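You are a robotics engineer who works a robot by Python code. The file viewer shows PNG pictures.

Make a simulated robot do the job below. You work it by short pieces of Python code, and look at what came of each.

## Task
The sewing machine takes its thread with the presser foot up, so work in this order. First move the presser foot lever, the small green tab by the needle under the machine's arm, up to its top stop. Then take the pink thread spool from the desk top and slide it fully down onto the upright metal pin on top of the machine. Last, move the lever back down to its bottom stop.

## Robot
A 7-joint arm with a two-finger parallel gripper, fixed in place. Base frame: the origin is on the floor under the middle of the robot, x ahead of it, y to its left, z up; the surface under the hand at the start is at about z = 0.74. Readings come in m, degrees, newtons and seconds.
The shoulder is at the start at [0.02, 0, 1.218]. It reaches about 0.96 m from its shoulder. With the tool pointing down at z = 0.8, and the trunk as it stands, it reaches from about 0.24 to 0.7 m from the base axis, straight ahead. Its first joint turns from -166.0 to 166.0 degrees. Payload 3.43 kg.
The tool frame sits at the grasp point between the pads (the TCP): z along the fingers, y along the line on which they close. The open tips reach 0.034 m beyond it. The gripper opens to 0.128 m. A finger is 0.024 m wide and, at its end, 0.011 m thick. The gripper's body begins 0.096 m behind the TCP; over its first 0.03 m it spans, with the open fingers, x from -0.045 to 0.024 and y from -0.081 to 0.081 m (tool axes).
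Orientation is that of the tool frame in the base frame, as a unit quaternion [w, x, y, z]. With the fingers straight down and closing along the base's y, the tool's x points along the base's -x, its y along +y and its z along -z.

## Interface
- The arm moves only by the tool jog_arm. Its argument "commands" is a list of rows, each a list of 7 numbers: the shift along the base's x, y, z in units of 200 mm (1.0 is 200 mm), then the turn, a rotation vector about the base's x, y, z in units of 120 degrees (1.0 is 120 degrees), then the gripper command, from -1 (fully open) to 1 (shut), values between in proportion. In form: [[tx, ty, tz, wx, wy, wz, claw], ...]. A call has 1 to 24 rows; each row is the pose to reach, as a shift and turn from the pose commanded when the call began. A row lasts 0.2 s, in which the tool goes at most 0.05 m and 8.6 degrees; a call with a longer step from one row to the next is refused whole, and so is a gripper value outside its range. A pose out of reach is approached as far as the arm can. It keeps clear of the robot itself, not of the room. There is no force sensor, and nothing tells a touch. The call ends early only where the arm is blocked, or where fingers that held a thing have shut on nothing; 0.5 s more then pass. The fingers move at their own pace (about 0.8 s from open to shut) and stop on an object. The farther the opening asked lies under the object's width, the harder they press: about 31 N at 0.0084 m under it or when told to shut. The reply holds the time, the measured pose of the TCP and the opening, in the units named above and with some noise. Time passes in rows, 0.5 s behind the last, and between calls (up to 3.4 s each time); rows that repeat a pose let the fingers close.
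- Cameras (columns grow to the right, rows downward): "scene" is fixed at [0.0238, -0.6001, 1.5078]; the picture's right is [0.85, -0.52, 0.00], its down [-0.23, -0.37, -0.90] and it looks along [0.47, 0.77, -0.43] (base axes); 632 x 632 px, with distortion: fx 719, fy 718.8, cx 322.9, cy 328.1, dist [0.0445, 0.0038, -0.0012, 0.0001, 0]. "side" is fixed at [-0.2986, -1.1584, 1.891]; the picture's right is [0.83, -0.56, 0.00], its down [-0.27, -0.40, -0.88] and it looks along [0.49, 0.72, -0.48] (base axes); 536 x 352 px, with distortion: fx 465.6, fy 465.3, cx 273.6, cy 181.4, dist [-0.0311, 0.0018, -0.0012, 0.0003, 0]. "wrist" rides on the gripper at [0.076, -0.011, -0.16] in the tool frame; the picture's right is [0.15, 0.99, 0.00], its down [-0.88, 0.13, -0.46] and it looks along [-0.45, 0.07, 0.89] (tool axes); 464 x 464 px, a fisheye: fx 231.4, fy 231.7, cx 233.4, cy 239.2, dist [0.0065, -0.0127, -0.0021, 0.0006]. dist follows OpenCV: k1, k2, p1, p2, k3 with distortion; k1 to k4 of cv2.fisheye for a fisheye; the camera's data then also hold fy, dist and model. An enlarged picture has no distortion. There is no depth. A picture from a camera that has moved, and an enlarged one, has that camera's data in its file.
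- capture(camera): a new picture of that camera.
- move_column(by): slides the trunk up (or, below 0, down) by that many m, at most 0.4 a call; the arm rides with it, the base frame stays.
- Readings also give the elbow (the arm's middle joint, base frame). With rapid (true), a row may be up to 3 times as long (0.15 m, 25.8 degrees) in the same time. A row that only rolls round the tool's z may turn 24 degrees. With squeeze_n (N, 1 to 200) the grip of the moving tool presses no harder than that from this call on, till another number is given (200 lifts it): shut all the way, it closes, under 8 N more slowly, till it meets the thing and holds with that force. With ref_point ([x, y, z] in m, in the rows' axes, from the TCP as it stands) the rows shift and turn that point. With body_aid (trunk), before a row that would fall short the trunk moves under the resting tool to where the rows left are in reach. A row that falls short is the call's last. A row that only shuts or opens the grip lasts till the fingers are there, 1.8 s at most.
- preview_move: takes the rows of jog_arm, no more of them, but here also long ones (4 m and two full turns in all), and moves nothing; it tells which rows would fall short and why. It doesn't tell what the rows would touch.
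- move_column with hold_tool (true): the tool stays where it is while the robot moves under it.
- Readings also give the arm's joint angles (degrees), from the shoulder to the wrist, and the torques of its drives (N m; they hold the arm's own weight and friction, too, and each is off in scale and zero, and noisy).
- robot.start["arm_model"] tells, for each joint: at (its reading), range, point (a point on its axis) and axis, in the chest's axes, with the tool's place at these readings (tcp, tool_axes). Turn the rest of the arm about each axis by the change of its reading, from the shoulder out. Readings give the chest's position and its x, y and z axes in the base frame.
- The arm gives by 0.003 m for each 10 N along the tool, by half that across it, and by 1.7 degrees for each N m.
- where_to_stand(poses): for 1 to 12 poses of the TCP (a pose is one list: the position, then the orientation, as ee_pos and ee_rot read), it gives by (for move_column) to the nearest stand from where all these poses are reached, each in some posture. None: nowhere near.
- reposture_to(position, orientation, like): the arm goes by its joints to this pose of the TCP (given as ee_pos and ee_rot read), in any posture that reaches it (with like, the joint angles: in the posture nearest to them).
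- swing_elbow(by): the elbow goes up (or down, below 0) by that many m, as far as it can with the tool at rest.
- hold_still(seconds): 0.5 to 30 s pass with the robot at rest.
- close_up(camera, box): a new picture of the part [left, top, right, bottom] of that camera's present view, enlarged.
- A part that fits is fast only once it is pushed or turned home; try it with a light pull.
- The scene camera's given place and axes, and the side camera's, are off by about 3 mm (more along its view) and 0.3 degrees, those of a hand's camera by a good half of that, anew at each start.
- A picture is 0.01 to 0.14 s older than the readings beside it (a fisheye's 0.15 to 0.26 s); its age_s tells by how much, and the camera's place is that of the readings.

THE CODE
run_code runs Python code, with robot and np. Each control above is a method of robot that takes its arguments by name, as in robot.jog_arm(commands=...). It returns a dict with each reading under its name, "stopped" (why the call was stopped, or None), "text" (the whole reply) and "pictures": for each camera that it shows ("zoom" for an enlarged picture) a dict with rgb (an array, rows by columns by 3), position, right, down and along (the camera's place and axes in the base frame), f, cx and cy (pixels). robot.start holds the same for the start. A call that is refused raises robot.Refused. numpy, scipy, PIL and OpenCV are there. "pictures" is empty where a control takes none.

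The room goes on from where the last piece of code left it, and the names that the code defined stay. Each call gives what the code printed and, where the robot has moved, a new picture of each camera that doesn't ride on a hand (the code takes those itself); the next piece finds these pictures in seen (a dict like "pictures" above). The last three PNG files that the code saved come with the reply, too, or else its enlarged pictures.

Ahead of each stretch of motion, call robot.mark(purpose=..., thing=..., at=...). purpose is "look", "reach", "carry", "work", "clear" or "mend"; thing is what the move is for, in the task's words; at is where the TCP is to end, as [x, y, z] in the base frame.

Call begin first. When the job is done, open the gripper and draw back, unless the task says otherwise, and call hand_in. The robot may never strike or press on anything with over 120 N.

Request:
begin()

```text
The code runs in /workdir/runs/start0.
time: 0.0
ee_pos: [0.4608, 0.1931, 1.3165]
ee_rot: [0.0, 0.0, 1.0, 0.0]
finger_gap: 0.128
joint angles: [-12.3, 15.7, 14.6, 78.7, -3.9, 86.0, 26.7]
joint torques: [-1.05, -10.8, 0.94, -10.21, -0.11, 0.07, -0.14]
elbow: [0.1482, 0.0344, 1.5551]
trunk travel left (down, up): [-0.282, 0.043]
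chest position: [-0.0002, -0.0009, 1.2181]
chest axes: [[1.0, 0.0, 0.0], [0.0, 1.0, 0.0], [0.0, 0.0, 1.0]]
at 0 s; pictures: scene, side
```

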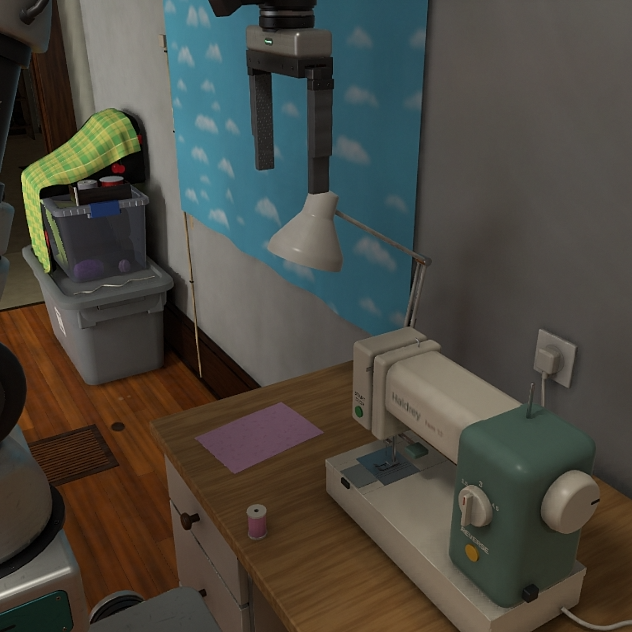

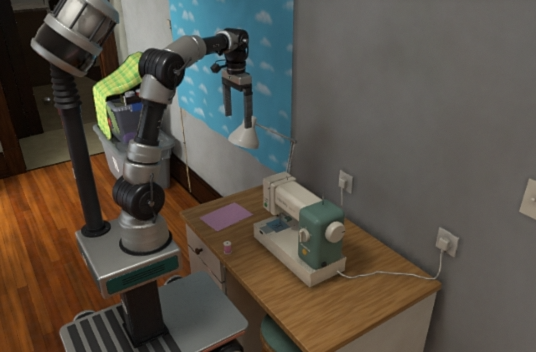

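```python
print(robot.start.keys())
print(robot.start['arm_model'])
for k,v in robot.start['pictures'].items():
    print(k,{a:b for a,b in v.items() if a!='rgb'})
from PIL import Image
def save(p,n): Image.fromarray(np.asarray(p['rgb']).astype(np.uint8)).save(n)
Z={}
r=robot.close_up(camera='scene',box=[340,400,460,520]); Z['sl']=r['pictures']['zoom']; save(Z['sl'],'a.png'); print(r['text'])
r=robot.close_up(camera='side',box=[245,190,315,260]); Z['dl']=r['pictures']['zoom']; save(Z['dl'],'b.png')
r=robot.capture(camera='wrist'); W0=r['pictures']['wrist']; save(W0,'c.png')
print({a:b for a,b in W0.items() if a!='rgb'})
print({a:b for a,b in Z['sl'].items() if a!='rgb'},Z['sl']['rgb'].shape)
```

```text
dict_keys(['stopped', 'text', 'time', 'ee_pos', 'ee_rot', 'finger_gap', 'joint angles', 'joint torques', 'elbow', 'trunk travel left (down, up)', 'chest position', 'chest axes', 'pictures', 'arm_model'])
{'at': [-12.32, 15.71, 14.58, 78.75, -3.91, 86.02, 26.67], 'range': [[-164.0, 164.0], [-84.0, 118.0], [-147.0, 147.0], [2.0, 147.0], [-164.0, 164.0], [-115.0, 115.0], [-172.0, 172.0]], 'point': [[0.02, 0.0, -0.15], [0.02, 0.0, 0.0], [0.0486, 0.0062, 0.104], [0.1461, 0.0368, 0.3371], [0.2493, 0.0858, 0.3652], [0.4615, 0.1923, 0.3487], [0.4615, 0.1924, 0.2787]], 'axis': [[0.0, 0.0, -1.0], [-0.2134, 0.977, 0.0], [0.2646, 0.0578, 0.9626], [-0.4433, 0.8938, 0.0682], [0.8916, 0.4475, -0.0692], [-0.4485, 0.8938, 0.0001], [0.0001, 0.0002, -1.0]], 'slides': [False, False, False, False, False, False, False], 'tcp': [0.4615, 0.1924, 0.0977], 'tool_axes': [[-1.0, 0.0004, -0.0001], [0.0004, 1.0, 0.0002], [0.0001, 0.0002, -1.0]]}
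scene {'position': array([ 0.0238, -0.6001,  1.5078]), 'right': array([ 0.8535, -0.5211,  0.    ]), 'down': array([-0.2266, -0.3712, -0.9005]), 'along': array([ 0.4693,  0.7685, -0.4349]), 'f': 719.0, 'cx': 322.9, 'cy': 328.1, 'fy': 718.8, 'dist': array([ 0.0445,  0.0038, -0.0012,  0.0001,  0.    ]), 'model': 'radial', 'age_s': 0.05}
wrist {'position': array([0.384 , 0.1812, 1.475 ]), 'right': array([-1.453e-01,  9.894e-01,  2.000e-04]), 'down': array([0.8806, 0.1291, 0.4559]), 'along': array([ 0.451 ,  0.0665, -0.8901]), 'f': 231.4, 'cx': 233.4, 'cy': 239.2, 'fy': 231.7, 'dist': array([ 0.0065, -0.0127, -0.0021,  0.0006]), 'model': 'fisheye', 'age_s': 0.172}
side {'position': array([-0.2986, -1.1584,  1.891 ]), 'right': array([ 0.8266, -0.5627,  0.    ]), 'down': array([-0.2709, -0.398 , -0.8765]), 'along': array([ 0.4932,  0.7245, -0.4814]), 'f': 465.6, 'cx': 273.6, 'cy': 181.4, 'fy': 465.3, 'dist': array([-0.0311,  0.0018, -0.0012,  0.0003,  0.    ]), 'model': 'radial', 'age_s': 0.035}
5.28 times; it has an f, cx and cy of its own
{'position': array([0.384 , 0.1812, 1.475 ]), 'right': array([-1.453e-01,  9.894e-01,  2.000e-04]), 'down': array([0.8806, 0.1291, 0.4559]), 'along': array([ 0.451 ,  0.0665, -0.8901]), 'f': 231.4, 'cx': 233.4, 'cy': 239.2, 'fy': 231.7, 'dist': array([ 0.0065, -0.0127, -0.0021,  0.0006]), 'model': 'fisheye', 'age_s': 0.172}
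{'position': array([ 0.0238, -0.6001,  1.5078]), 'right': array([ 0.8535, -0.5211,  0.    ]), 'down': array([-0.2266, -0.3712, -0.9005]), 'along': array([ 0.4693,  0.7685, -0.4349]), 'f': 3792.8, 'cx': -90.0, 'cy': -378.7, 'age_s': 0.05} (632, 632, 3)
at 0 s; pictures: a.png, b.png, c.png
```

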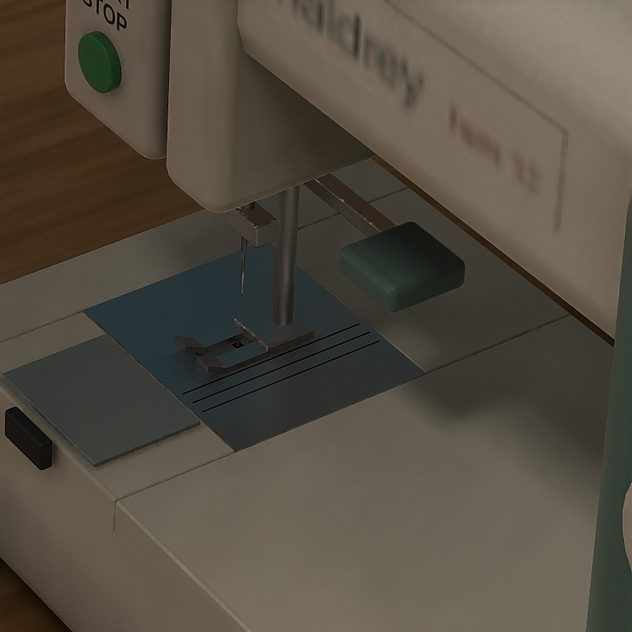

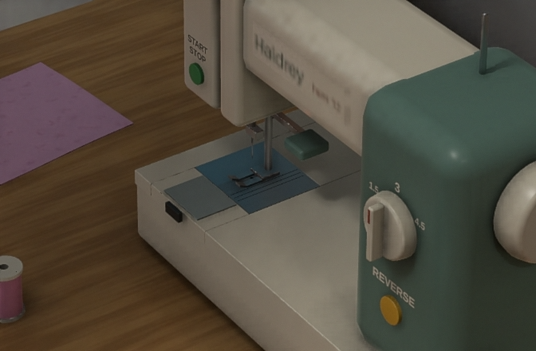

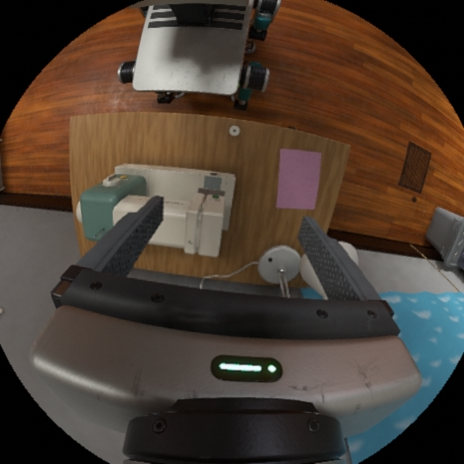

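```python
import cv2
from scipy.spatial.transform import Rotation as Rot
from scipy.optimize import least_squares
def Rm(p): return np.array([p['right'],p['down'],p['along']],float)
def K(p): return np.array([[p['f'],0,p['cx']],[0,p.get('fy',p['f']),p['cy']],[0,0,1]],float)
def ray(p,u,v):
    pt=np.array([[[u,v]]],float)
    if p.get('model')=='fisheye': n=cv2.fisheye.undistortPoints(pt,K(p),np.array(p['dist'],float))[0,0]
    elif 'dist' in p: n=cv2.undistortPoints(pt,K(p),np.array(p['dist'],float))[0,0]
    else: n=np.array([(u-p['cx'])/p['f'],(v-p['cy'])/p['f']])
    d=Rm(p).T@np.array([n[0],n[1],1]); return np.array(p['position'],float),d/np.linalg.norm(d)
def proj(p,X):
    X=np.atleast_2d(np.array(X,float)); c=(X-p['position'])@Rm(p).T
    if p.get('model')=='fisheye': return cv2.fisheye.projectPoints(c[None],np.zeros(3),np.zeros(3),K(p),np.array(p['dist'],float))[0][0]
    return cv2.projectPoints(c,np.zeros(3),np.zeros(3),K(p),np.array(p.get('dist',np.zeros(5)),float))[0][:,0]
def onz(p,u,v,z):
    o,d=ray(p,u,v); return o+d*(z-o[2])/d[2]
def tri(*obs):
    A=np.zeros((3,3));b=np.zeros(3);rs=[ray(*o) for o in obs]
    for o,d in rs:
        M=np.eye(3)-np.outer(d,d);A+=M;b+=M@o
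    X=np.linalg.solve(A,b)
    return X.round(4),[round(float(np.linalg.norm(np.cross(X-o,d))),4) for o,d in rs]
def zoom(cam,box,name,gain=1.0,scale=1):
    r=robot.close_up(camera=cam,box=box); p=r['pictures']['zoom']; Z[name]=p
    im=np.clip(np.asarray(p['rgb']).astype(float)*gain,0,255).astype(np.uint8)
    if scale!=1: im=cv2.resize(im,None,fx=scale,fy=scale,interpolation=cv2.INTER_CUBIC)
    Image.fromarray(im).save(name+'.png'); print(name,r['text'],p['rgb'].shape); return p
zoom('wrist',[165,150,265,250],'w1',scale=2)
zoom('wrist',[70,150,170,250],'w2',scale=2)
zoom('wrist',[195,92,275,172],'w3',scale=2)
print({a:b for a,b in Z['w1'].items() if a!='rgb'})
```

```text
w1 4.30 times; it has an f, cx and cy of its own (464, 464, 3)
w2 3.17 times; it has an f, cx and cy of its own (464, 464, 3)
w3 4.47 times; it has an f, cx and cy of its own (464, 464, 3)
{'position': array([0.384 , 0.1812, 1.475 ]), 'right': array([-1.453e-01,  9.894e-01,  2.000e-04]), 'down': array([0.8806, 0.1291, 0.4559]), 'along': array([ 0.451 ,  0.0665, -0.8901]), 'f': 995.4, 'cx': 319.7, 'cy': 416.1, 'age_s': 0.172}
at 0 s; pictures: w1.png, w2.png, w3.png
```

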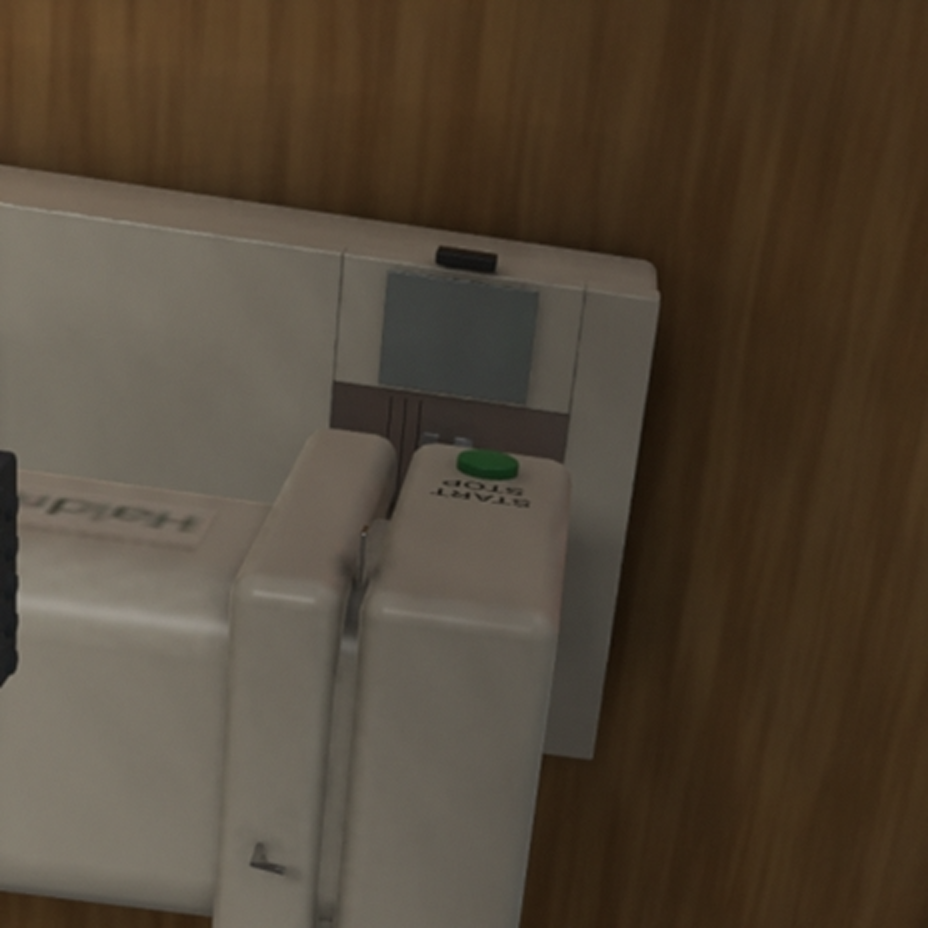

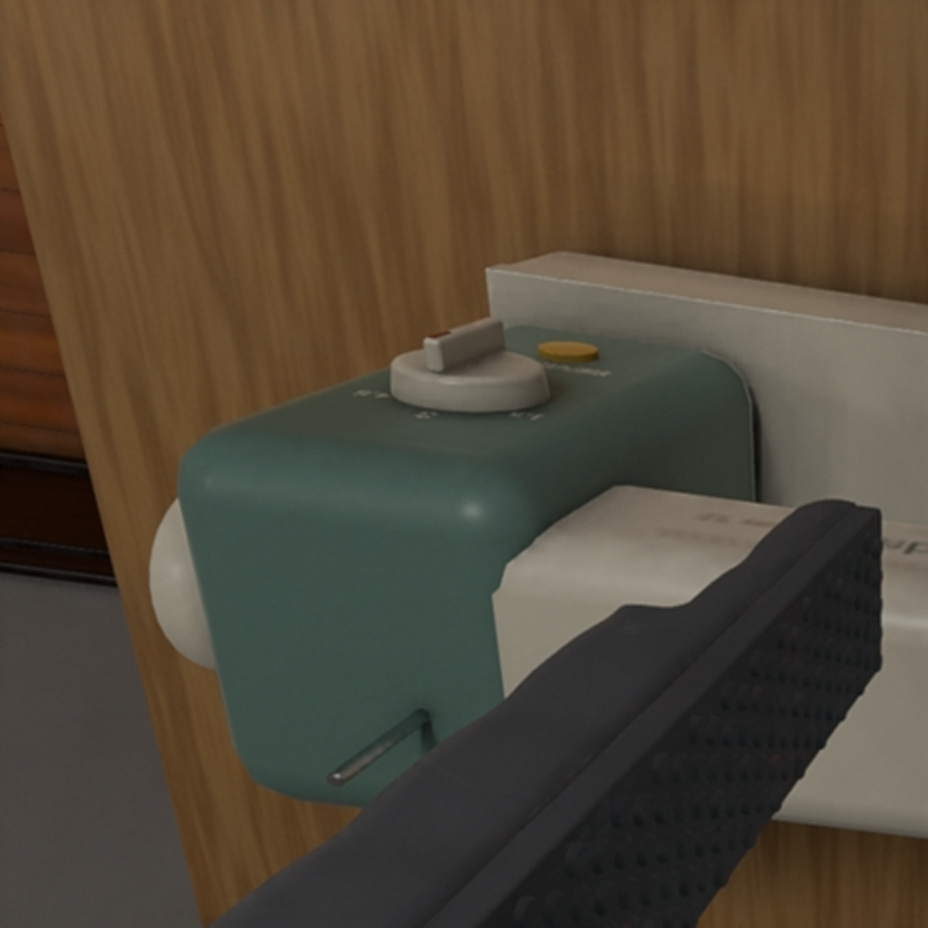

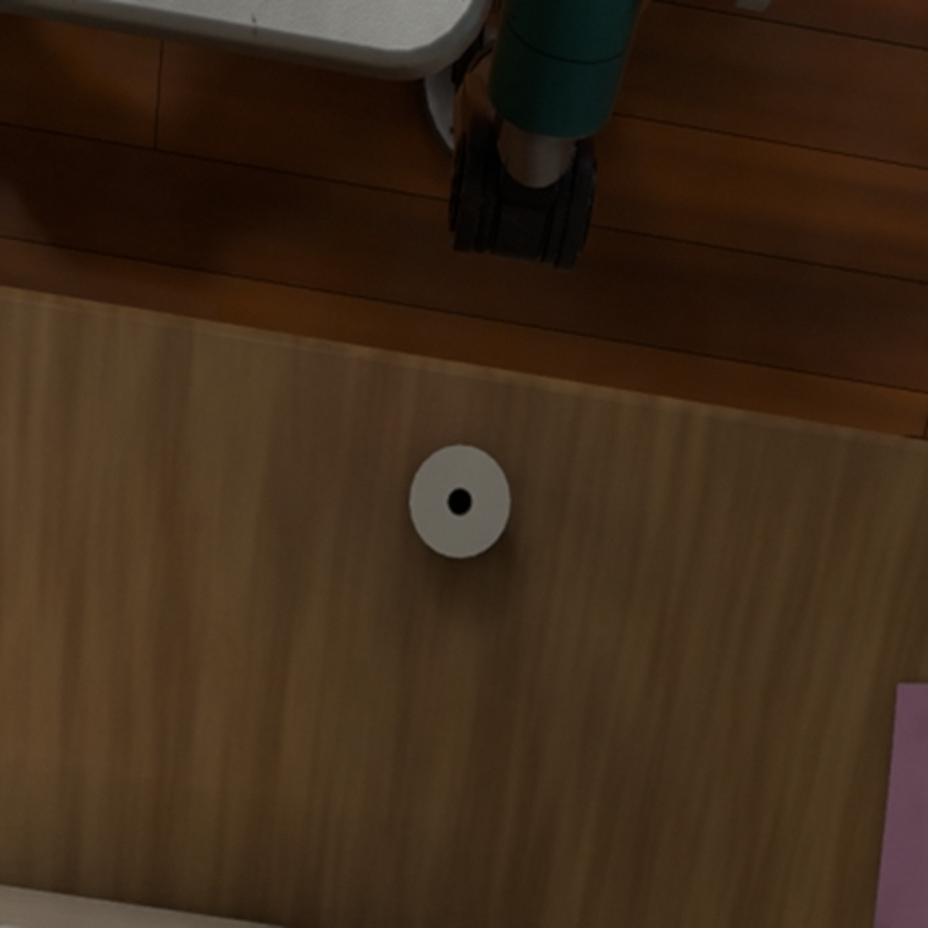

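```python
zoom('scene',[205,470,310,575],'s1',1.5)
zoom('scene',[478,360,583,465],'s2',1.5)
zoom('scene',[310,310,630,630],'s3',1.5,scale=2)
```

```text
s1 6.03 times; it has an f, cx and cy of its own (632, 632, 3)
s2 6.04 times; it has an f, cx and cy of its own (632, 632, 3)
s3 1.99 times; it has an f, cx and cy of its own (632, 632, 3)
at 0 s; pictures: s1.png, s2.png, s3.png
```

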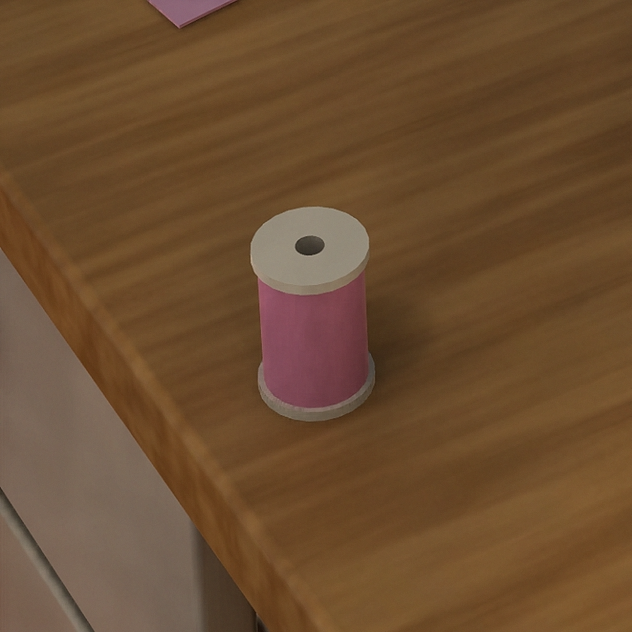

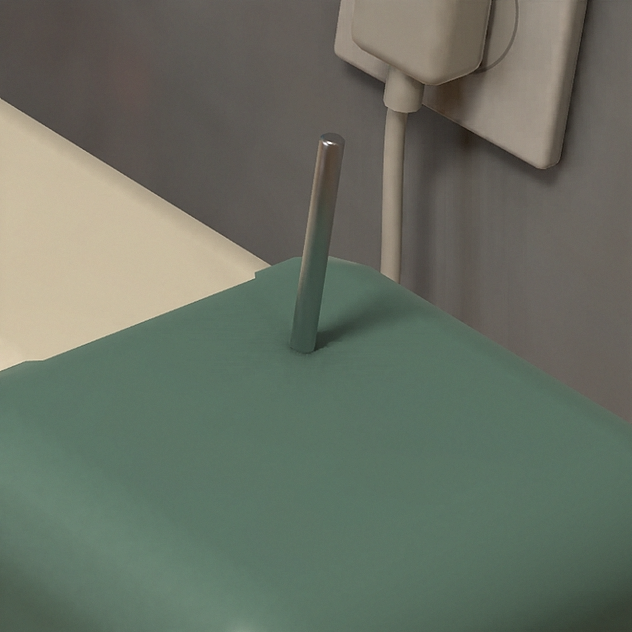

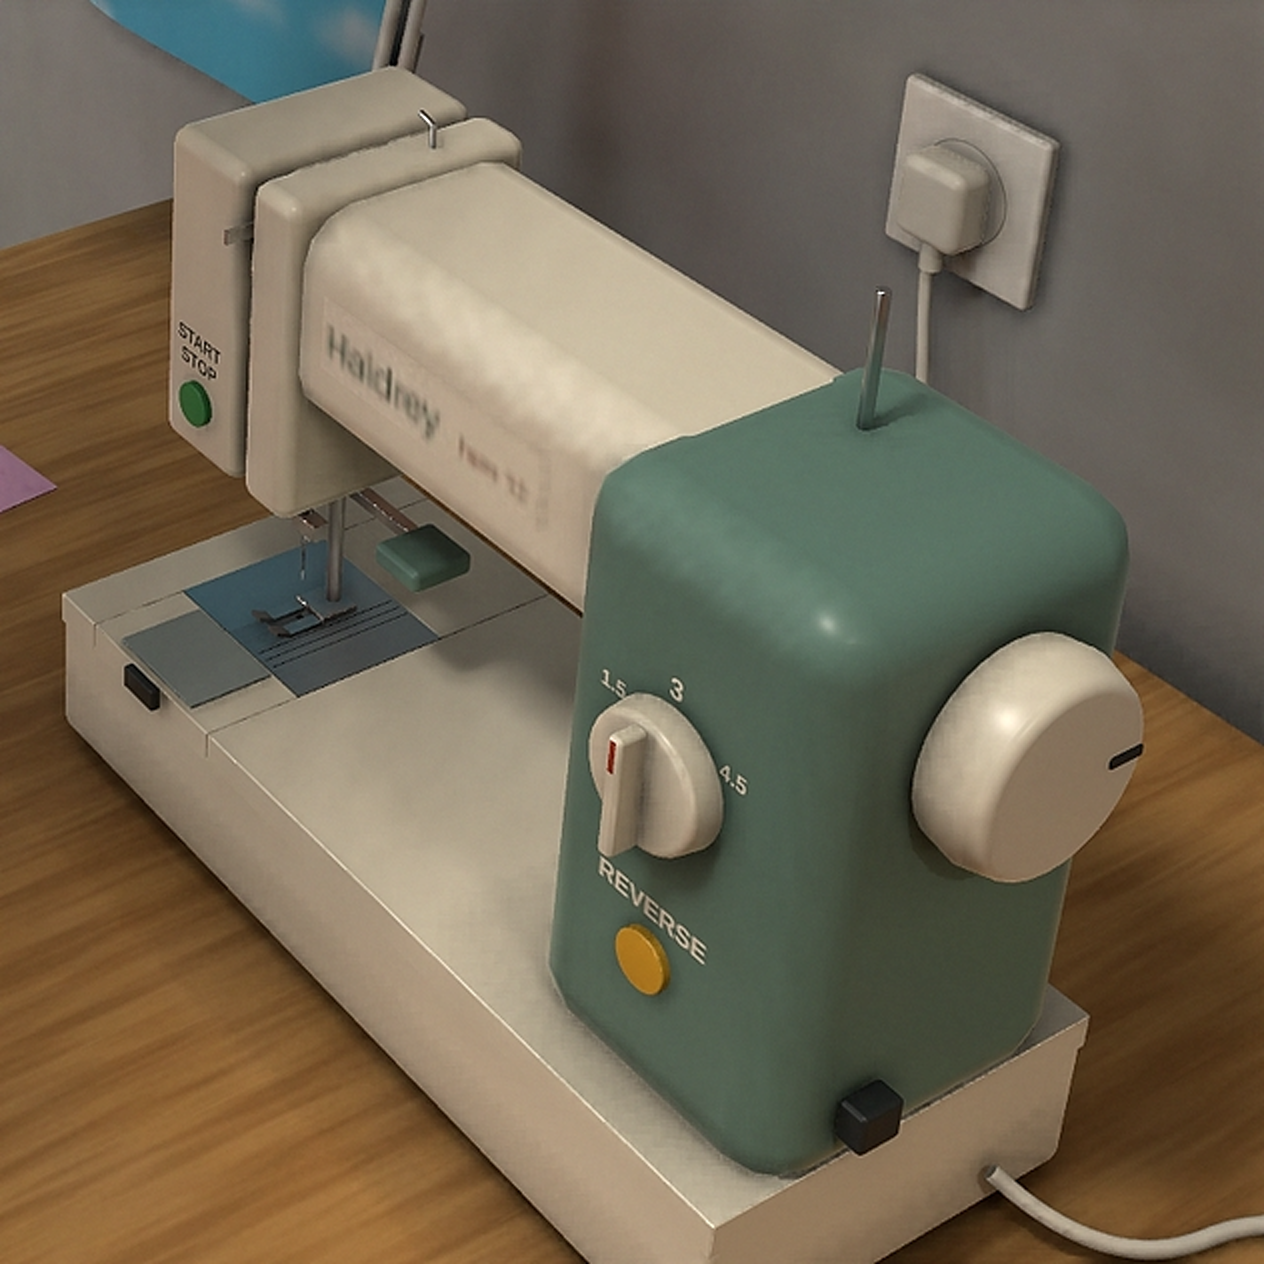

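```python
def h(n,u,v,s=2): return (Z[n],(u+.5)/s-.5,(v+.5)/s-.5)
P={}
P['spooltop']=tri(h('w3',459.5,501.5),h('s1',309.5,245,1))
P['pintop']=tri(h('w2',335,778),h('s2',332,139,1))
P['pinbase']=tri(h('w2',424,715),h('s2',302.5,347,1))
P['bedFL']=tri(h('w1',659,294),h('s3',63,595))
P['bedFR']=tri(h('w2',486,269),h('s3',716,1228))
P['plateFL']=tri(h('w1',570,413),h('sl',83,312,1))
P['plateFR']=tri(h('w1',333,381),h('sl',235,452,1))
P['seamF']=tri(h('w1',343,253),h('sl',117,500,1))
P['startbtn']=tri(h('w1',488,461),h('sl',96,63,1))
P['rev']=tri(h('w2',568,349),h('s3',639,961))
P['guide']=tri(h('w1',259,848),h('s3',434,146))
for k,v in P.items(): print(k,v)
zoom('side',[262,200,312,245],'d1',1.6,scale=2)
zoom('scene',[375,415,445,485],'s4',1.8,scale=2)
```

```text
spooltop (array([0.3871, 0.1861, 0.7863]), [0.0006, 0.0006])
pintop (array([ 0.6277, -0.0932,  1.0742]), [0.0006, 0.0006])
pinbase (array([ 0.6283, -0.0931,  1.0254]), [0.0009, 0.0009])
bedFL (array([0.5219, 0.2079, 0.8143]), [0.0001, 0.0001])
bedFR (array([ 0.5244, -0.1681,  0.8135]), [0.0004, 0.0004])
plateFL (array([0.565 , 0.1843, 0.814 ]), [0.0002, 0.0002])
plateFR (array([0.5653, 0.1048, 0.8143]), [0.0007, 0.0007])
seamF (array([0.5234, 0.1047, 0.8143]), [0.0003, 0.0003])
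startbtn (array([0.553 , 0.1626, 0.9194]), [0.0007, 0.0007])
rev (array([ 0.5394, -0.1105,  0.8667]), [0.0009, 0.0009])
guide (array([0.6276, 0.1202, 1.0293]), [0.0005, 0.0005])
d1 7.78 times; it has an f, cx and cy of its own (351, 536, 3)
s4 9.04 times; it has an f, cx and cy of its own (632, 632, 3)
at 0 s; pictures: d1.png, s4.png
```

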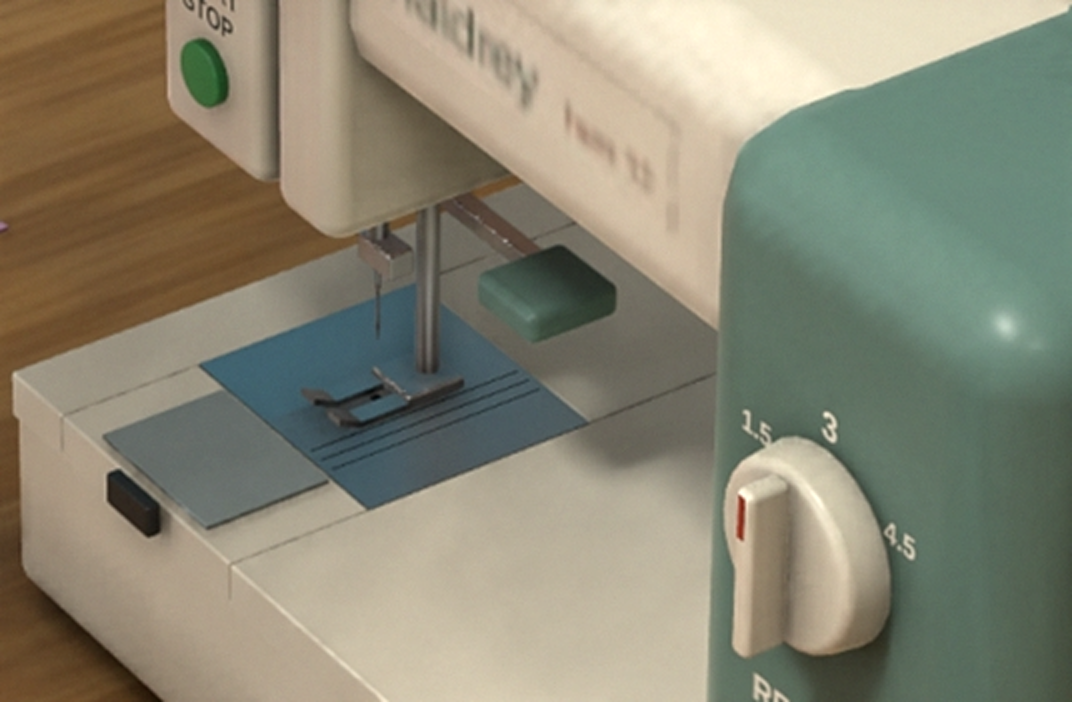

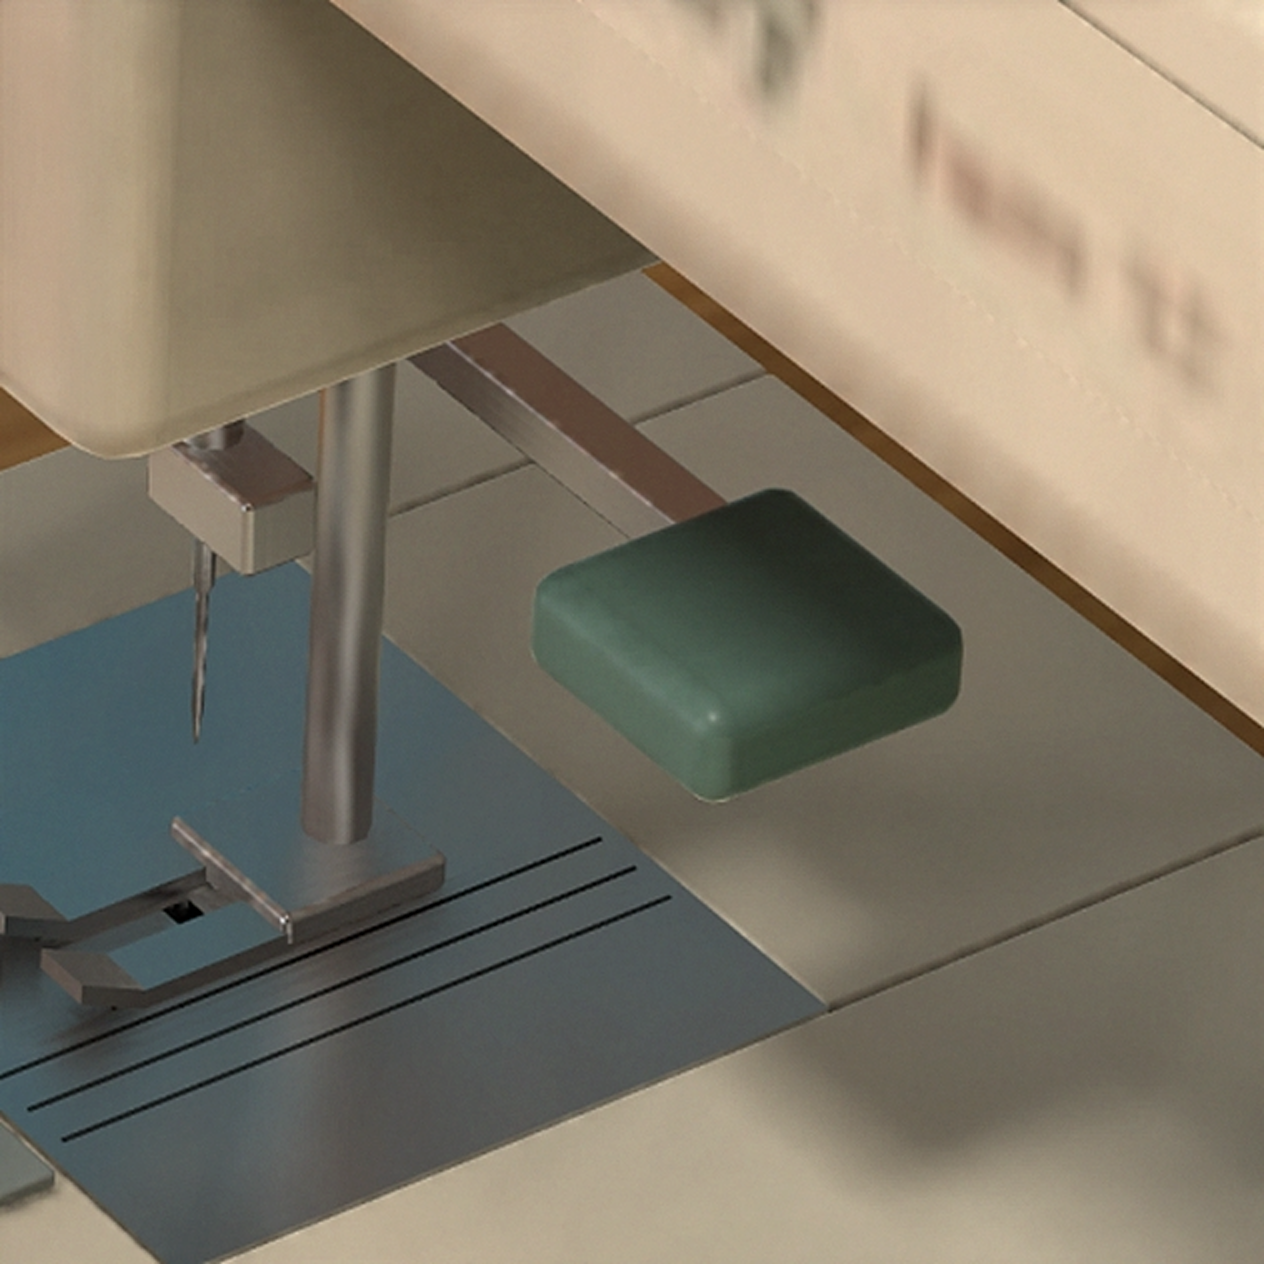

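```python
for n,(u,v) in dict(plateFL=(200,365),plateFR=(367,510),seamF=(232,567),bedFL=(14,374),startbtn=(201,74)).items():
    print(n,(proj(Z['d1'],P[n][0])[0]+.5)*2-.5-np.array([u,v]))
print('plateBR',onz(*h('s4',829,1010),.8142),'hole',onz(*h('s4',183,911),.8142),'bar',onz(*h('s4',337,830),.8182))
for n,(u,v),X in [('plateBR',(588,424),onz(*h('s4',829,1010),.8142)),('hole',(376,397),onz(*h('s4',183,911),.8142))]:
    print(n,(proj(Z['d1'],X)[0]+.5)*2-.5-np.array([u,v]))
for z in np.arange(.84,.90,.005):
    X=onz(*h('s4',748,610),z); print(X.round(4),((proj(Z['d1'],X)[0]+.5)*2-.5).round(1), [((proj(Z['d1'],onz(*h('s4',*q),z))[0]+.5)*2-.5).round(1) for q in [(775,488),(715,801),(532,620),(962,660)]])
```

```text
plateFL [-30.49857023   9.15926665]
plateFR [-27.04873954   6.71309855]
seamF [-28.20109018   3.70764541]
bedFL [-30.16638664   9.3073623 ]
startbtn [-28.67901001   9.94675462]
plateBR [0.63481283 0.10528358 0.8142    ] hole [0.59520395 0.1460929  0.8142    ] bar [0.61043129 0.14428616 0.8182    ]
plateBR [-29.46394281   5.48904007]
hole [-30.7055026    7.71935382]
[0.6418 0.1279 0.84  ] [531.2 299. ] [array([543.2, 259.9]), array([515.7, 359.2]), array([458.9, 304.1]), array([601.1, 312.8])]
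[0.6372 0.1224 0.845 ] [529.2 298. ] [array([541.2, 259. ]), array([513.7, 358.1]), array([457.1, 303.1]), array([598.9, 311.8])]
[0.6325 0.117  0.85  ] [527.2 297. ] [array([539.2, 258.1]), array([511.7, 356.9]), array([455.4, 302.1]), array([596.7, 310.8])]
[0.6279 0.1115 0.855 ] [525.2 296. ] [array([537.2, 257.3]), array([509.8, 355.7]), array([453.6, 301.1]), array([594.5, 309.7])]
[0.6233 0.1061 0.86  ] [523.2 295. ] [array([535.1, 256.4]), array([507.8, 354.5]), array([451.8, 300.1]), array([592.2, 308.7])]
[0.6187 0.1006 0.865 ] [521.1 294. ] [array([533.1, 255.5]), array([505.7, 353.2]), array([450., 299.]), array([590. , 307.6])]
[0.614  0.0952 0.87  ] [519.1 292.9] [array([531. , 254.6]), array([503.7, 352. ]), array([448.1, 298. ]), array([587.7, 306.5])]
[0.6094 0.0897 0.875 ] [517.  291.9] [array([528.9, 253.7]), array([501.6, 350.7]), array([446.3, 296.9]), array([585.4, 305.4])]
[0.6048 0.0843 0.88  ] [514.9 290.8] [array([526.7, 252.7]), array([499.6, 349.5]), array([444.4, 295.8]), array([583. , 304.3])]
[0.6002 0.0788 0.885 ] [512.8 289.8] [array([524.6, 251.8]), array([497.5, 348.2]), array([442.5, 294.8]), array([580.7, 303.2])]
[0.5955 0.0734 0.89  ] [510.6 288.7] [array([522.4, 250.9]), array([495.3, 346.9]), array([440.6, 293.7]), array([578.3, 302.1])]
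[0.5909 0.0679 0.895 ] [508.4 287.6] [array([520.3, 249.9]), array([493.2, 345.6]), array([438.6, 292.6]), array([575.9, 301. ])]
[0.5863 0.0625 0.9   ] [506.3 286.5] [array([518.1, 249. ]), array([491. , 344.3]), array([436.7, 291.5]), array([573.5, 299.8])]
at 0 s; pictures: none, as the robot has not moved
```

```python
def onp(p,u,v,ax,val):
    o,d=ray(p,u,v); return (o+d*(val-o[ax])/d[ax]).round(4)
print('head bottom front right',tri(h('w1',322,432),h('sl',205,208,1)))
print('head bottom front left',tri(h('w1',560,462),h('sl',70,95,1)))
print('H text',tri(h('w1',187,524),h('s3',338,348)))
for x in (.56,.565,.57,.575):
    print(x,'arm lower edge scene',onp(*h('s4',500,130),0,x),'wrist',onp(*h('w1',150,487),0,x))
for y in (.105,.11,.115): print('head right bottom edge',onp(*h('s4',400,362),1,y),onp(*h('s4',640,270),1,y))
print('pillar base left',onz(*h('w2',753,450),.814))
print('spool base',[onz(*h('s1',316.5,380,1),z).round(4) for z in (.738,.74,.742)])
for z in (.87,): print('tab',[onz(*h('s4',*q),z).round(4) for q in [(778,482),(525,580),(718,745),(972,635)]])
def q2R(q): return Rot.from_quat([q[1],q[2],q[3],q[0]])
def R2q(R): x,y,z,w=R.as_quat(); return [w,x,y,z]
def frame(z,x):
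    z=np.array(z,float);z/=np.linalg.norm(z);x=np.array(x,float);x-=z*(x@z);x/=np.linalg.norm(x)
    return Rot.from_matrix(np.array([x,np.cross(z,x),z]).T)
cur_p=np.array([0.461,0.1925,1.316]); cur_R=q2R([0,0,1,0])
def claw(g): return float(np.clip(1-2*g/0.128,-1,1))
def rows(poses):
    return [list((np.array(p)-cur_p)/.2)+list(np.degrees((R*cur_R.inv()).as_rotvec())/120)+[claw(g)] for p,R,g in poses]
def slerp(A,B,t): return Rot.from_rotvec((B*A.inv()).as_rotvec()*t)*A
for xs in ([0,-1,0],[0,1,0]):
    RL=frame([1,0,0],xs)
    ps=[(cur_p+(np.array([.51,.09,.87])-cur_p)*t,slerp(cur_R,RL,t),.04) for t in np.linspace(0,1,19)[1:]]+[([.55,.09,.87],RL,.04),([.59,.09,.87],RL,.04)]
    r=robot.preview_move(commands=rows(ps)); print(xs,r)
    print(robot.where_to_stand(poses=[[.51,.09,.87]+R2q(RL),[.59,.09,.87]+R2q(RL),[.387,.186,.8,0,0,1,0],[.628,-.093,1.15,0,0,1,0]])['text'])
zoom('scene',[200,0,400,200],'g1',1.8,scale=2)
zoom('side',[190,20,290,130],'g2',1.8,scale=2)
```

```text
head bottom front right (array([0.5574, 0.1126, 0.8974]), [0.0013, 0.0013])
head bottom front left (array([0.5577, 0.183 , 0.8956]), [0.0004, 0.0004])
H text (array([0.5632, 0.0891, 0.9794]), [0.0001, 0.0001])
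0.56 arm lower edge scene [0.56   0.0646 0.9532] wrist [0.56   0.0761 0.964 ]
0.565 arm lower edge scene [0.565  0.0708 0.948 ] wrist [0.565  0.0731 0.9495]
0.57 arm lower edge scene [0.57   0.077  0.9428] wrist [0.57   0.0701 0.9349]
0.575 arm lower edge scene [0.575  0.0832 0.9377] wrist [0.575  0.0671 0.9204]
head right bottom edge [0.5835 0.105  0.9   ] [0.6082 0.105  0.9003]
head right bottom edge [0.5875 0.11   0.8957] [0.6124 0.11   0.896 ]
head right bottom edge [0.5914 0.115  0.8914] [0.6165 0.115  0.8917]
pillar base left [ 0.58732921 -0.05753424  0.814     ]
spool base [array([0.3888, 0.1911, 0.738 ]), array([0.3878, 0.1891, 0.74  ]), array([0.3869, 0.187 , 0.742 ])]
tab [array([0.6277, 0.1086, 0.87  ]), array([0.6007, 0.1084, 0.87  ]), array([0.6001, 0.0814, 0.87  ]), array([0.6278, 0.0826, 0.87  ])]
[0, -1, 0] {'stopped': None, 'text': 'every row is in reach', 'every row is in reach': '', 'pictures': {}}
by: 0.0
[0, 1, 0] {'stopped': None, 'text': 'every row is in reach', 'every row is in reach': '', 'pictures': {}}
by: 0.0
g1 3.17 times; it has an f, cx and cy of its own (632, 632, 3)
g2 3.17 times; it has an f, cx and cy of its own (351, 536, 3)
at 0 s; pictures: scene, side, g1.png, g2.png
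```

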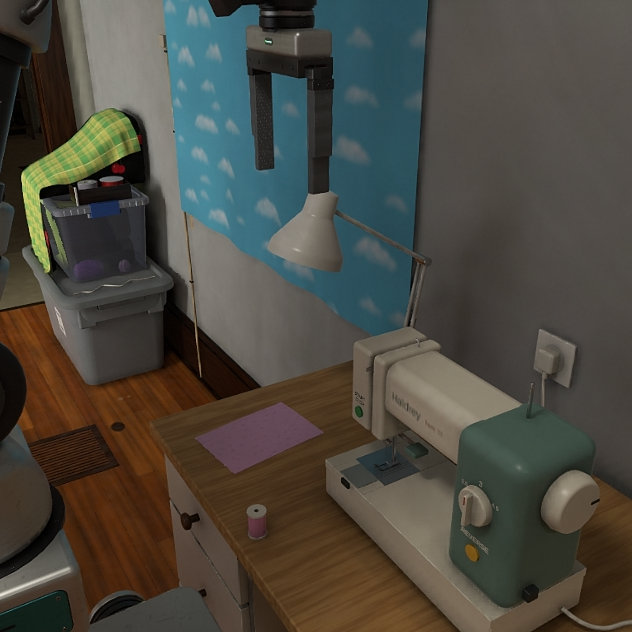

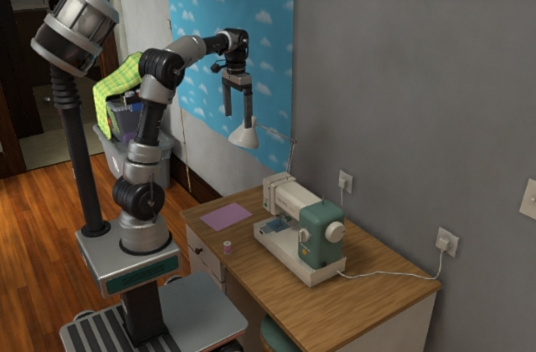

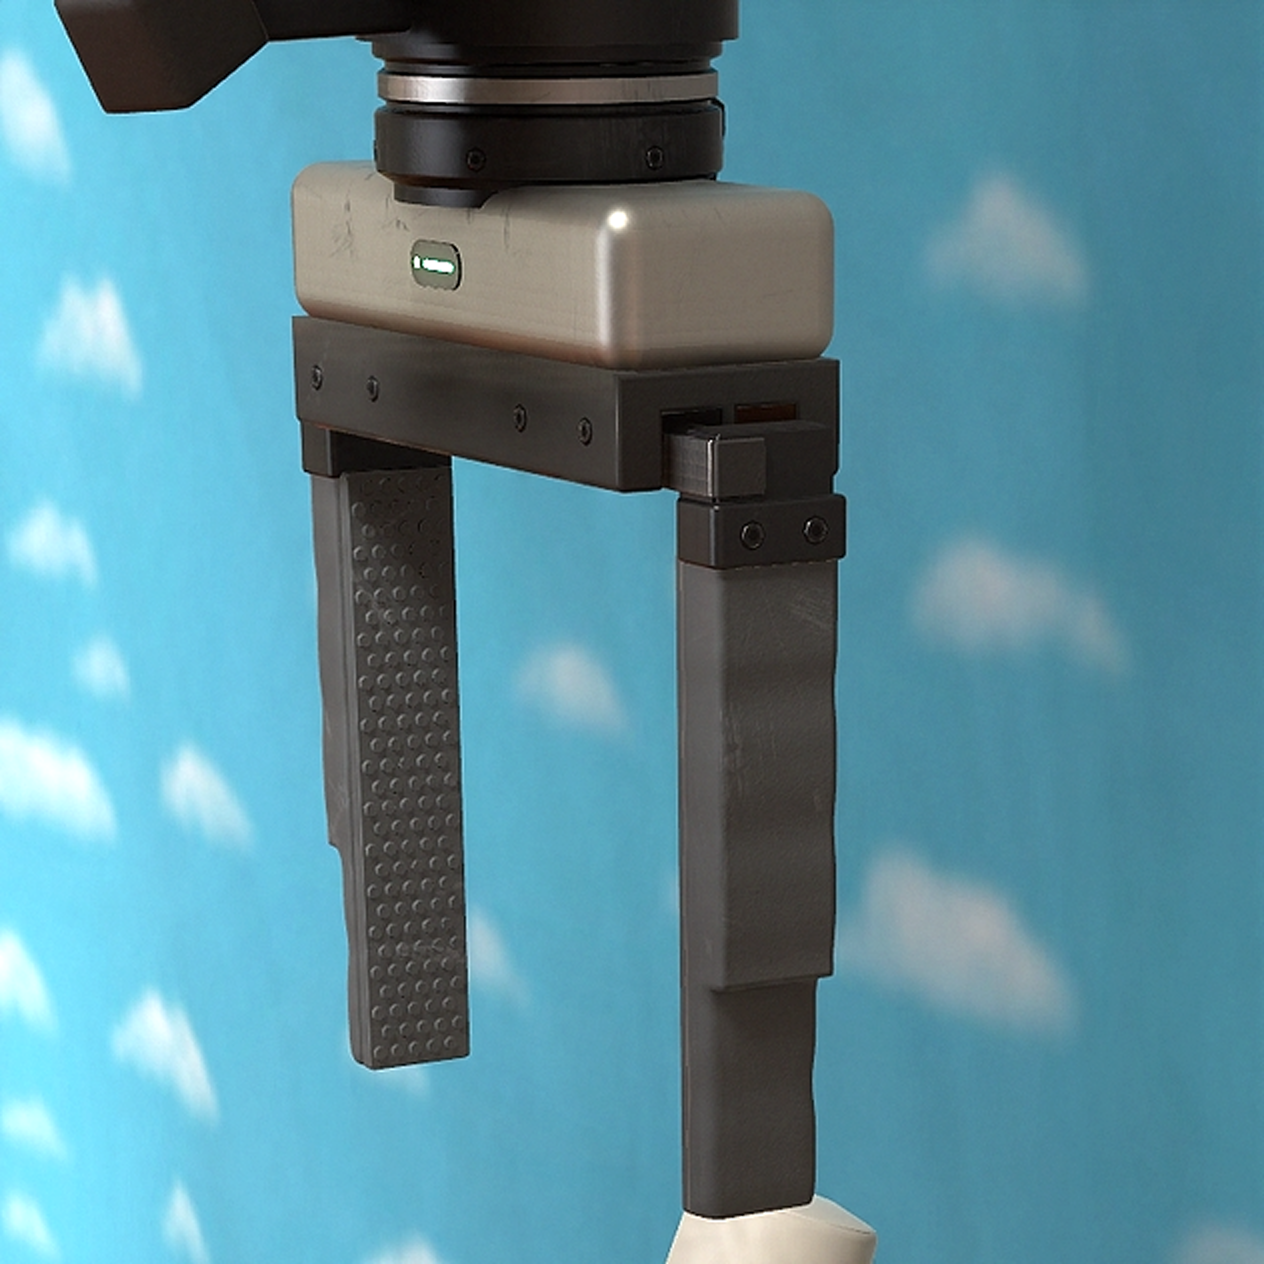

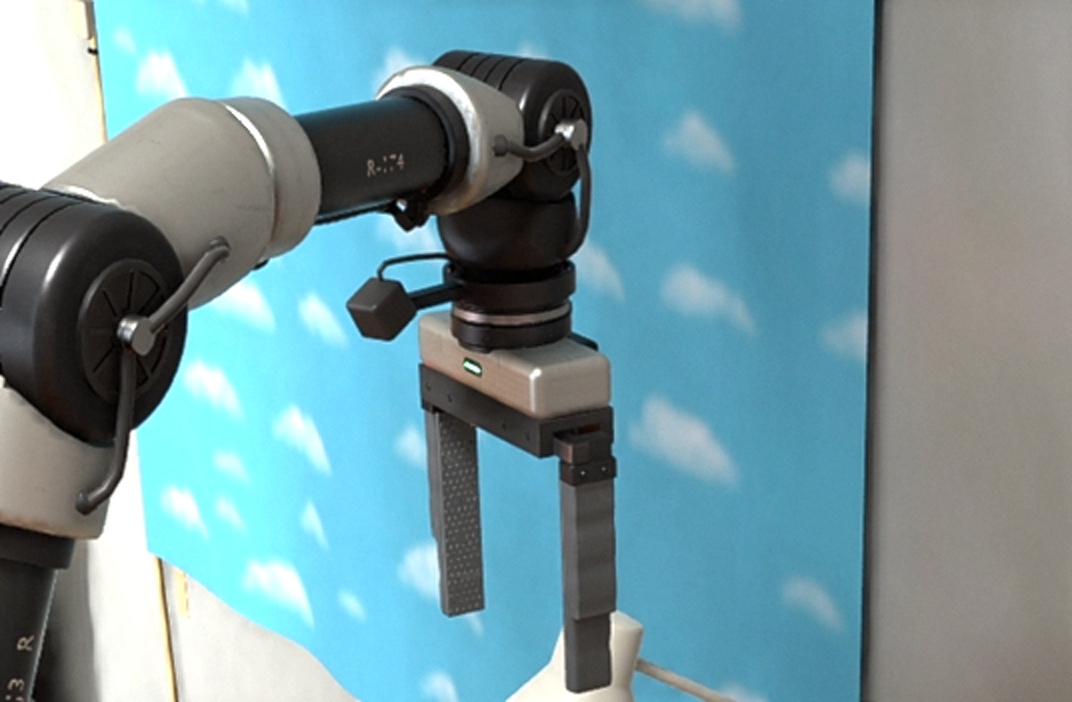

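```python
def bez(pts,t):
    pts=[np.array(p,float) for p in pts]
    while len(pts)>1: pts=[a+(b-a)*t for a,b in zip(pts,pts[1:])]
    return pts[0]
def ease(n,k=0.2):
    t=(np.arange(n)+.5)/n; v=np.minimum(1,np.minimum(t,1-t)/k+0.1); return np.cumsum(v)/v.sum()
def arcpath(pts):
    T=np.linspace(0,1,400);X=np.array([bez(pts,t) for t in T]);s=np.r_[0,np.cumsum(np.linalg.norm(np.diff(X,axis=0),axis=1))]
    return lambda u: bez(pts,np.interp(u*s[-1],s,T))
BOX=dict(bed=([.52,-.17,.74],[.70,.21,.815]),head=([.545,.108,.893],[.67,.187,1.04]),arm=([.562,-.06,.942],[.66,.11,1.025]),
 pillar=([.54,-.165,.81],[.68,-.055,1.027]),dial=([.51,-.14,.9],[.55,-.08,.97]),needle=([.575,.135,.81],[.62,.155,.9]),pin=([.624,-.097,1.02],[.632,-.089,1.075]),
 spool=([.372,.171,.74],[.402,.201,.787]),desk=([.33,-.5,.7],[.9,.55,.742]))
def handpts(g):
    L=[]
    for s in (-1,1):
        for z in np.linspace(-.096,.034,14):
            for x in (-.013,.013):
                for y in (g/2,g/2+(.011 if z>0 else .016)): L.append([x,s*y,z])
    for x in (-.045,-.01,.024):
        for y in np.linspace(-.081,.081,9):
            for z in (-.096,-.15): L.append([x,y,z])
    for a in np.linspace(0,6.28,12):
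        for z in (-.16,-.2,-.25,-.3): L.append([.05*np.cos(a),.05*np.sin(a),z])
    for x in (.06,.105):
        for y in (-.03,.01):
            for z in (-.15,-.195): L.append([x,y,z])
    return np.array(L)
def clear(ps):
    out={}
    for i,(p,R,g) in enumerate(ps):
        X=R.apply(handpts(g))+p
        for n,(lo,hi) in BOX.items():
            d=np.linalg.norm(np.maximum(0,np.maximum(np.array(lo)-X,X-np.array(hi))),axis=1).min()
            if n not in out or d<out[n][0]: out[n]=(round(float(d),3),i)
    pp=[(cur_p,cur_R,0)]+list(ps)
    print('clear',out,'max step',max(np.linalg.norm(np.array(a[0])-b[0]) for a,b in zip(pp,pp[1:])).round(3),max(np.degrees((a[1]*b[1].inv()).magnitude()) for a,b in zip(pp,pp[1:])).round(1))
LOG=[]
def go(ps,**kw):
    global cur_p,cur_R,last
    r=robot.jog_arm(commands=rows(ps),**kw); last=r; LOG.append(r)
    if r['stopped']: print('STOPPED',r['stopped'],r['text']); cur_p=np.array(r['ee_pos']);cur_R=q2R(r['ee_rot'])
    else: cur_p=np.array(ps[-1][0],float);cur_R=ps[-1][1]
    print('t',r['time'],'cmd',cur_p.round(4),'ee',r['ee_pos'],'rot err',np.degrees((q2R(r['ee_rot'])*cur_R.inv()).as_rotvec()).round(2),'gap',r['finger_gap'],'\n  q',r['joint angles'],'tau',r['joint torques'],'elbow',r['elbow'])
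    return r
tl=np.radians(10); dL=np.array([np.cos(tl),0,-np.sin(tl)]); RL=frame(dL,[0,-1,0])
cur_p=np.array([0.4608,0.1931,1.3165])
pre=np.array([.618,.089,.867])-dL*(.034+.07)
f=arcpath([cur_p,[.48,.14,1.12],[.47,.09,.98],pre-dL*.07,pre])
ps=[(f(u),slerp(cur_R,RL,min(1,u/.95)),.128+(.028-.128)*min(1,u/.6)) for u in ease(20)]
clear(ps); print(pre,robot.preview_move(commands=rows(ps))['text'])
for p,R,g in ps: print(p.round(3),end=' ')
```

```text
clear {'bed': (0.04, 19), 'head': (0.006, 18), 'arm': (0.039, 19), 'pillar': (0.131, 19), 'dial': (0.151, 19), 'needle': (0.04, 19), 'pin': (0.207, 13), 'spool': (0.051, 19), 'desk': (0.08, 19)} max step 0.028 7.2
[0.51557999 0.089      0.88505941] every row is in reach
[0.461 0.191 1.31 ] [0.463 0.188 1.298] [0.464 0.183 1.278] [0.466 0.175 1.252] [0.468 0.168 1.226] [0.469 0.16  1.199] [0.47  0.153 1.172] [0.47  0.145 1.146] [0.471 0.137 1.119] [0.47  0.13  1.092] [0.47  0.123 1.065] [0.469 0.116 1.039] [0.469 0.109 1.012] [0.469 0.103 0.984] [0.47  0.098 0.957] [0.473 0.093 0.93 ] [0.483 0.09  0.905] [0.497 0.089 0.891] [0.509 0.089 0.886] [0.516 0.089 0.885]
at 0 s; pictures: scene, side
```

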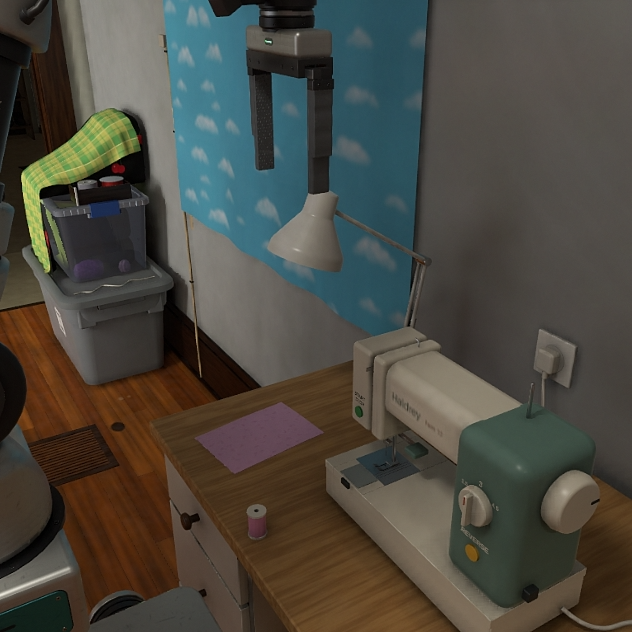

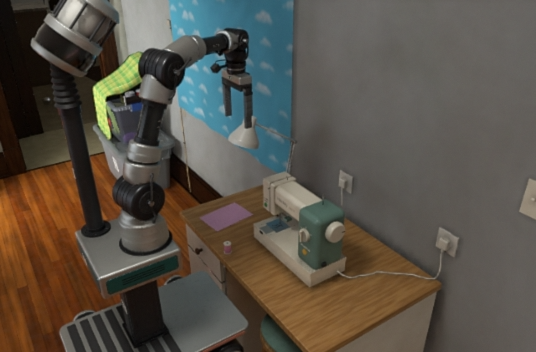

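```python
pre=np.array([.618,.086,.867])-dL*(.034+.08)
f=arcpath([cur_p,[.48,.14,1.12],[.475,.09,.98],pre-dL*.055,pre])
ps=[(f(u),slerp(cur_R,RL,min(1,u/.97)),.128+(.028-.128)*min(1,u/.6)) for u in ease(20)]
clear(ps); t=robot.preview_move(commands=rows(ps))['text']; print(t)
assert t=='every row is in reach'
robot.mark(purpose='reach',thing='presser foot lever',at=[.585,.088,.873])
go(ps)
W1=robot.capture(camera='wrist')['pictures']['wrist']; save(W1,'c.png')
c=proj(W1,[.614,.095,.867])[0]; print(c)
zoom('wrist',[int(c[0]-55),int(c[1]-55),int(c[0]+55),int(c[1]+55)],'w4',1.5,2)
```

```text
clear {'bed': (0.041, 19), 'head': (0.009, 19), 'arm': (0.041, 19), 'pillar': (0.128, 19), 'dial': (0.151, 16), 'needle': (0.048, 19), 'pin': (0.205, 13), 'spool': (0.054, 19), 'desk': (0.082, 19)} max step 0.027 7.0
every row is in reach
t 4.5 cmd [0.5057 0.086  0.8868] ee [0.5071, 0.0856, 0.886] rot err [-0.03 -0.08  0.29] gap 0.0281 
  q [-37.8, 78.8, -13.9, 126.5, -149.6, 93.9, 114.7] tau [-0.55, -12.82, -2.31, 1.36, 0.56, 0.82, -0.23] elbow [0.3089, 0.2145, 1.2529]
[233.2017066  202.67277432]
w4 3.92 times; it has an f, cx and cy of its own (464, 464, 3)
at 4 s; pictures: scene, side, c.png, w4.png
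```

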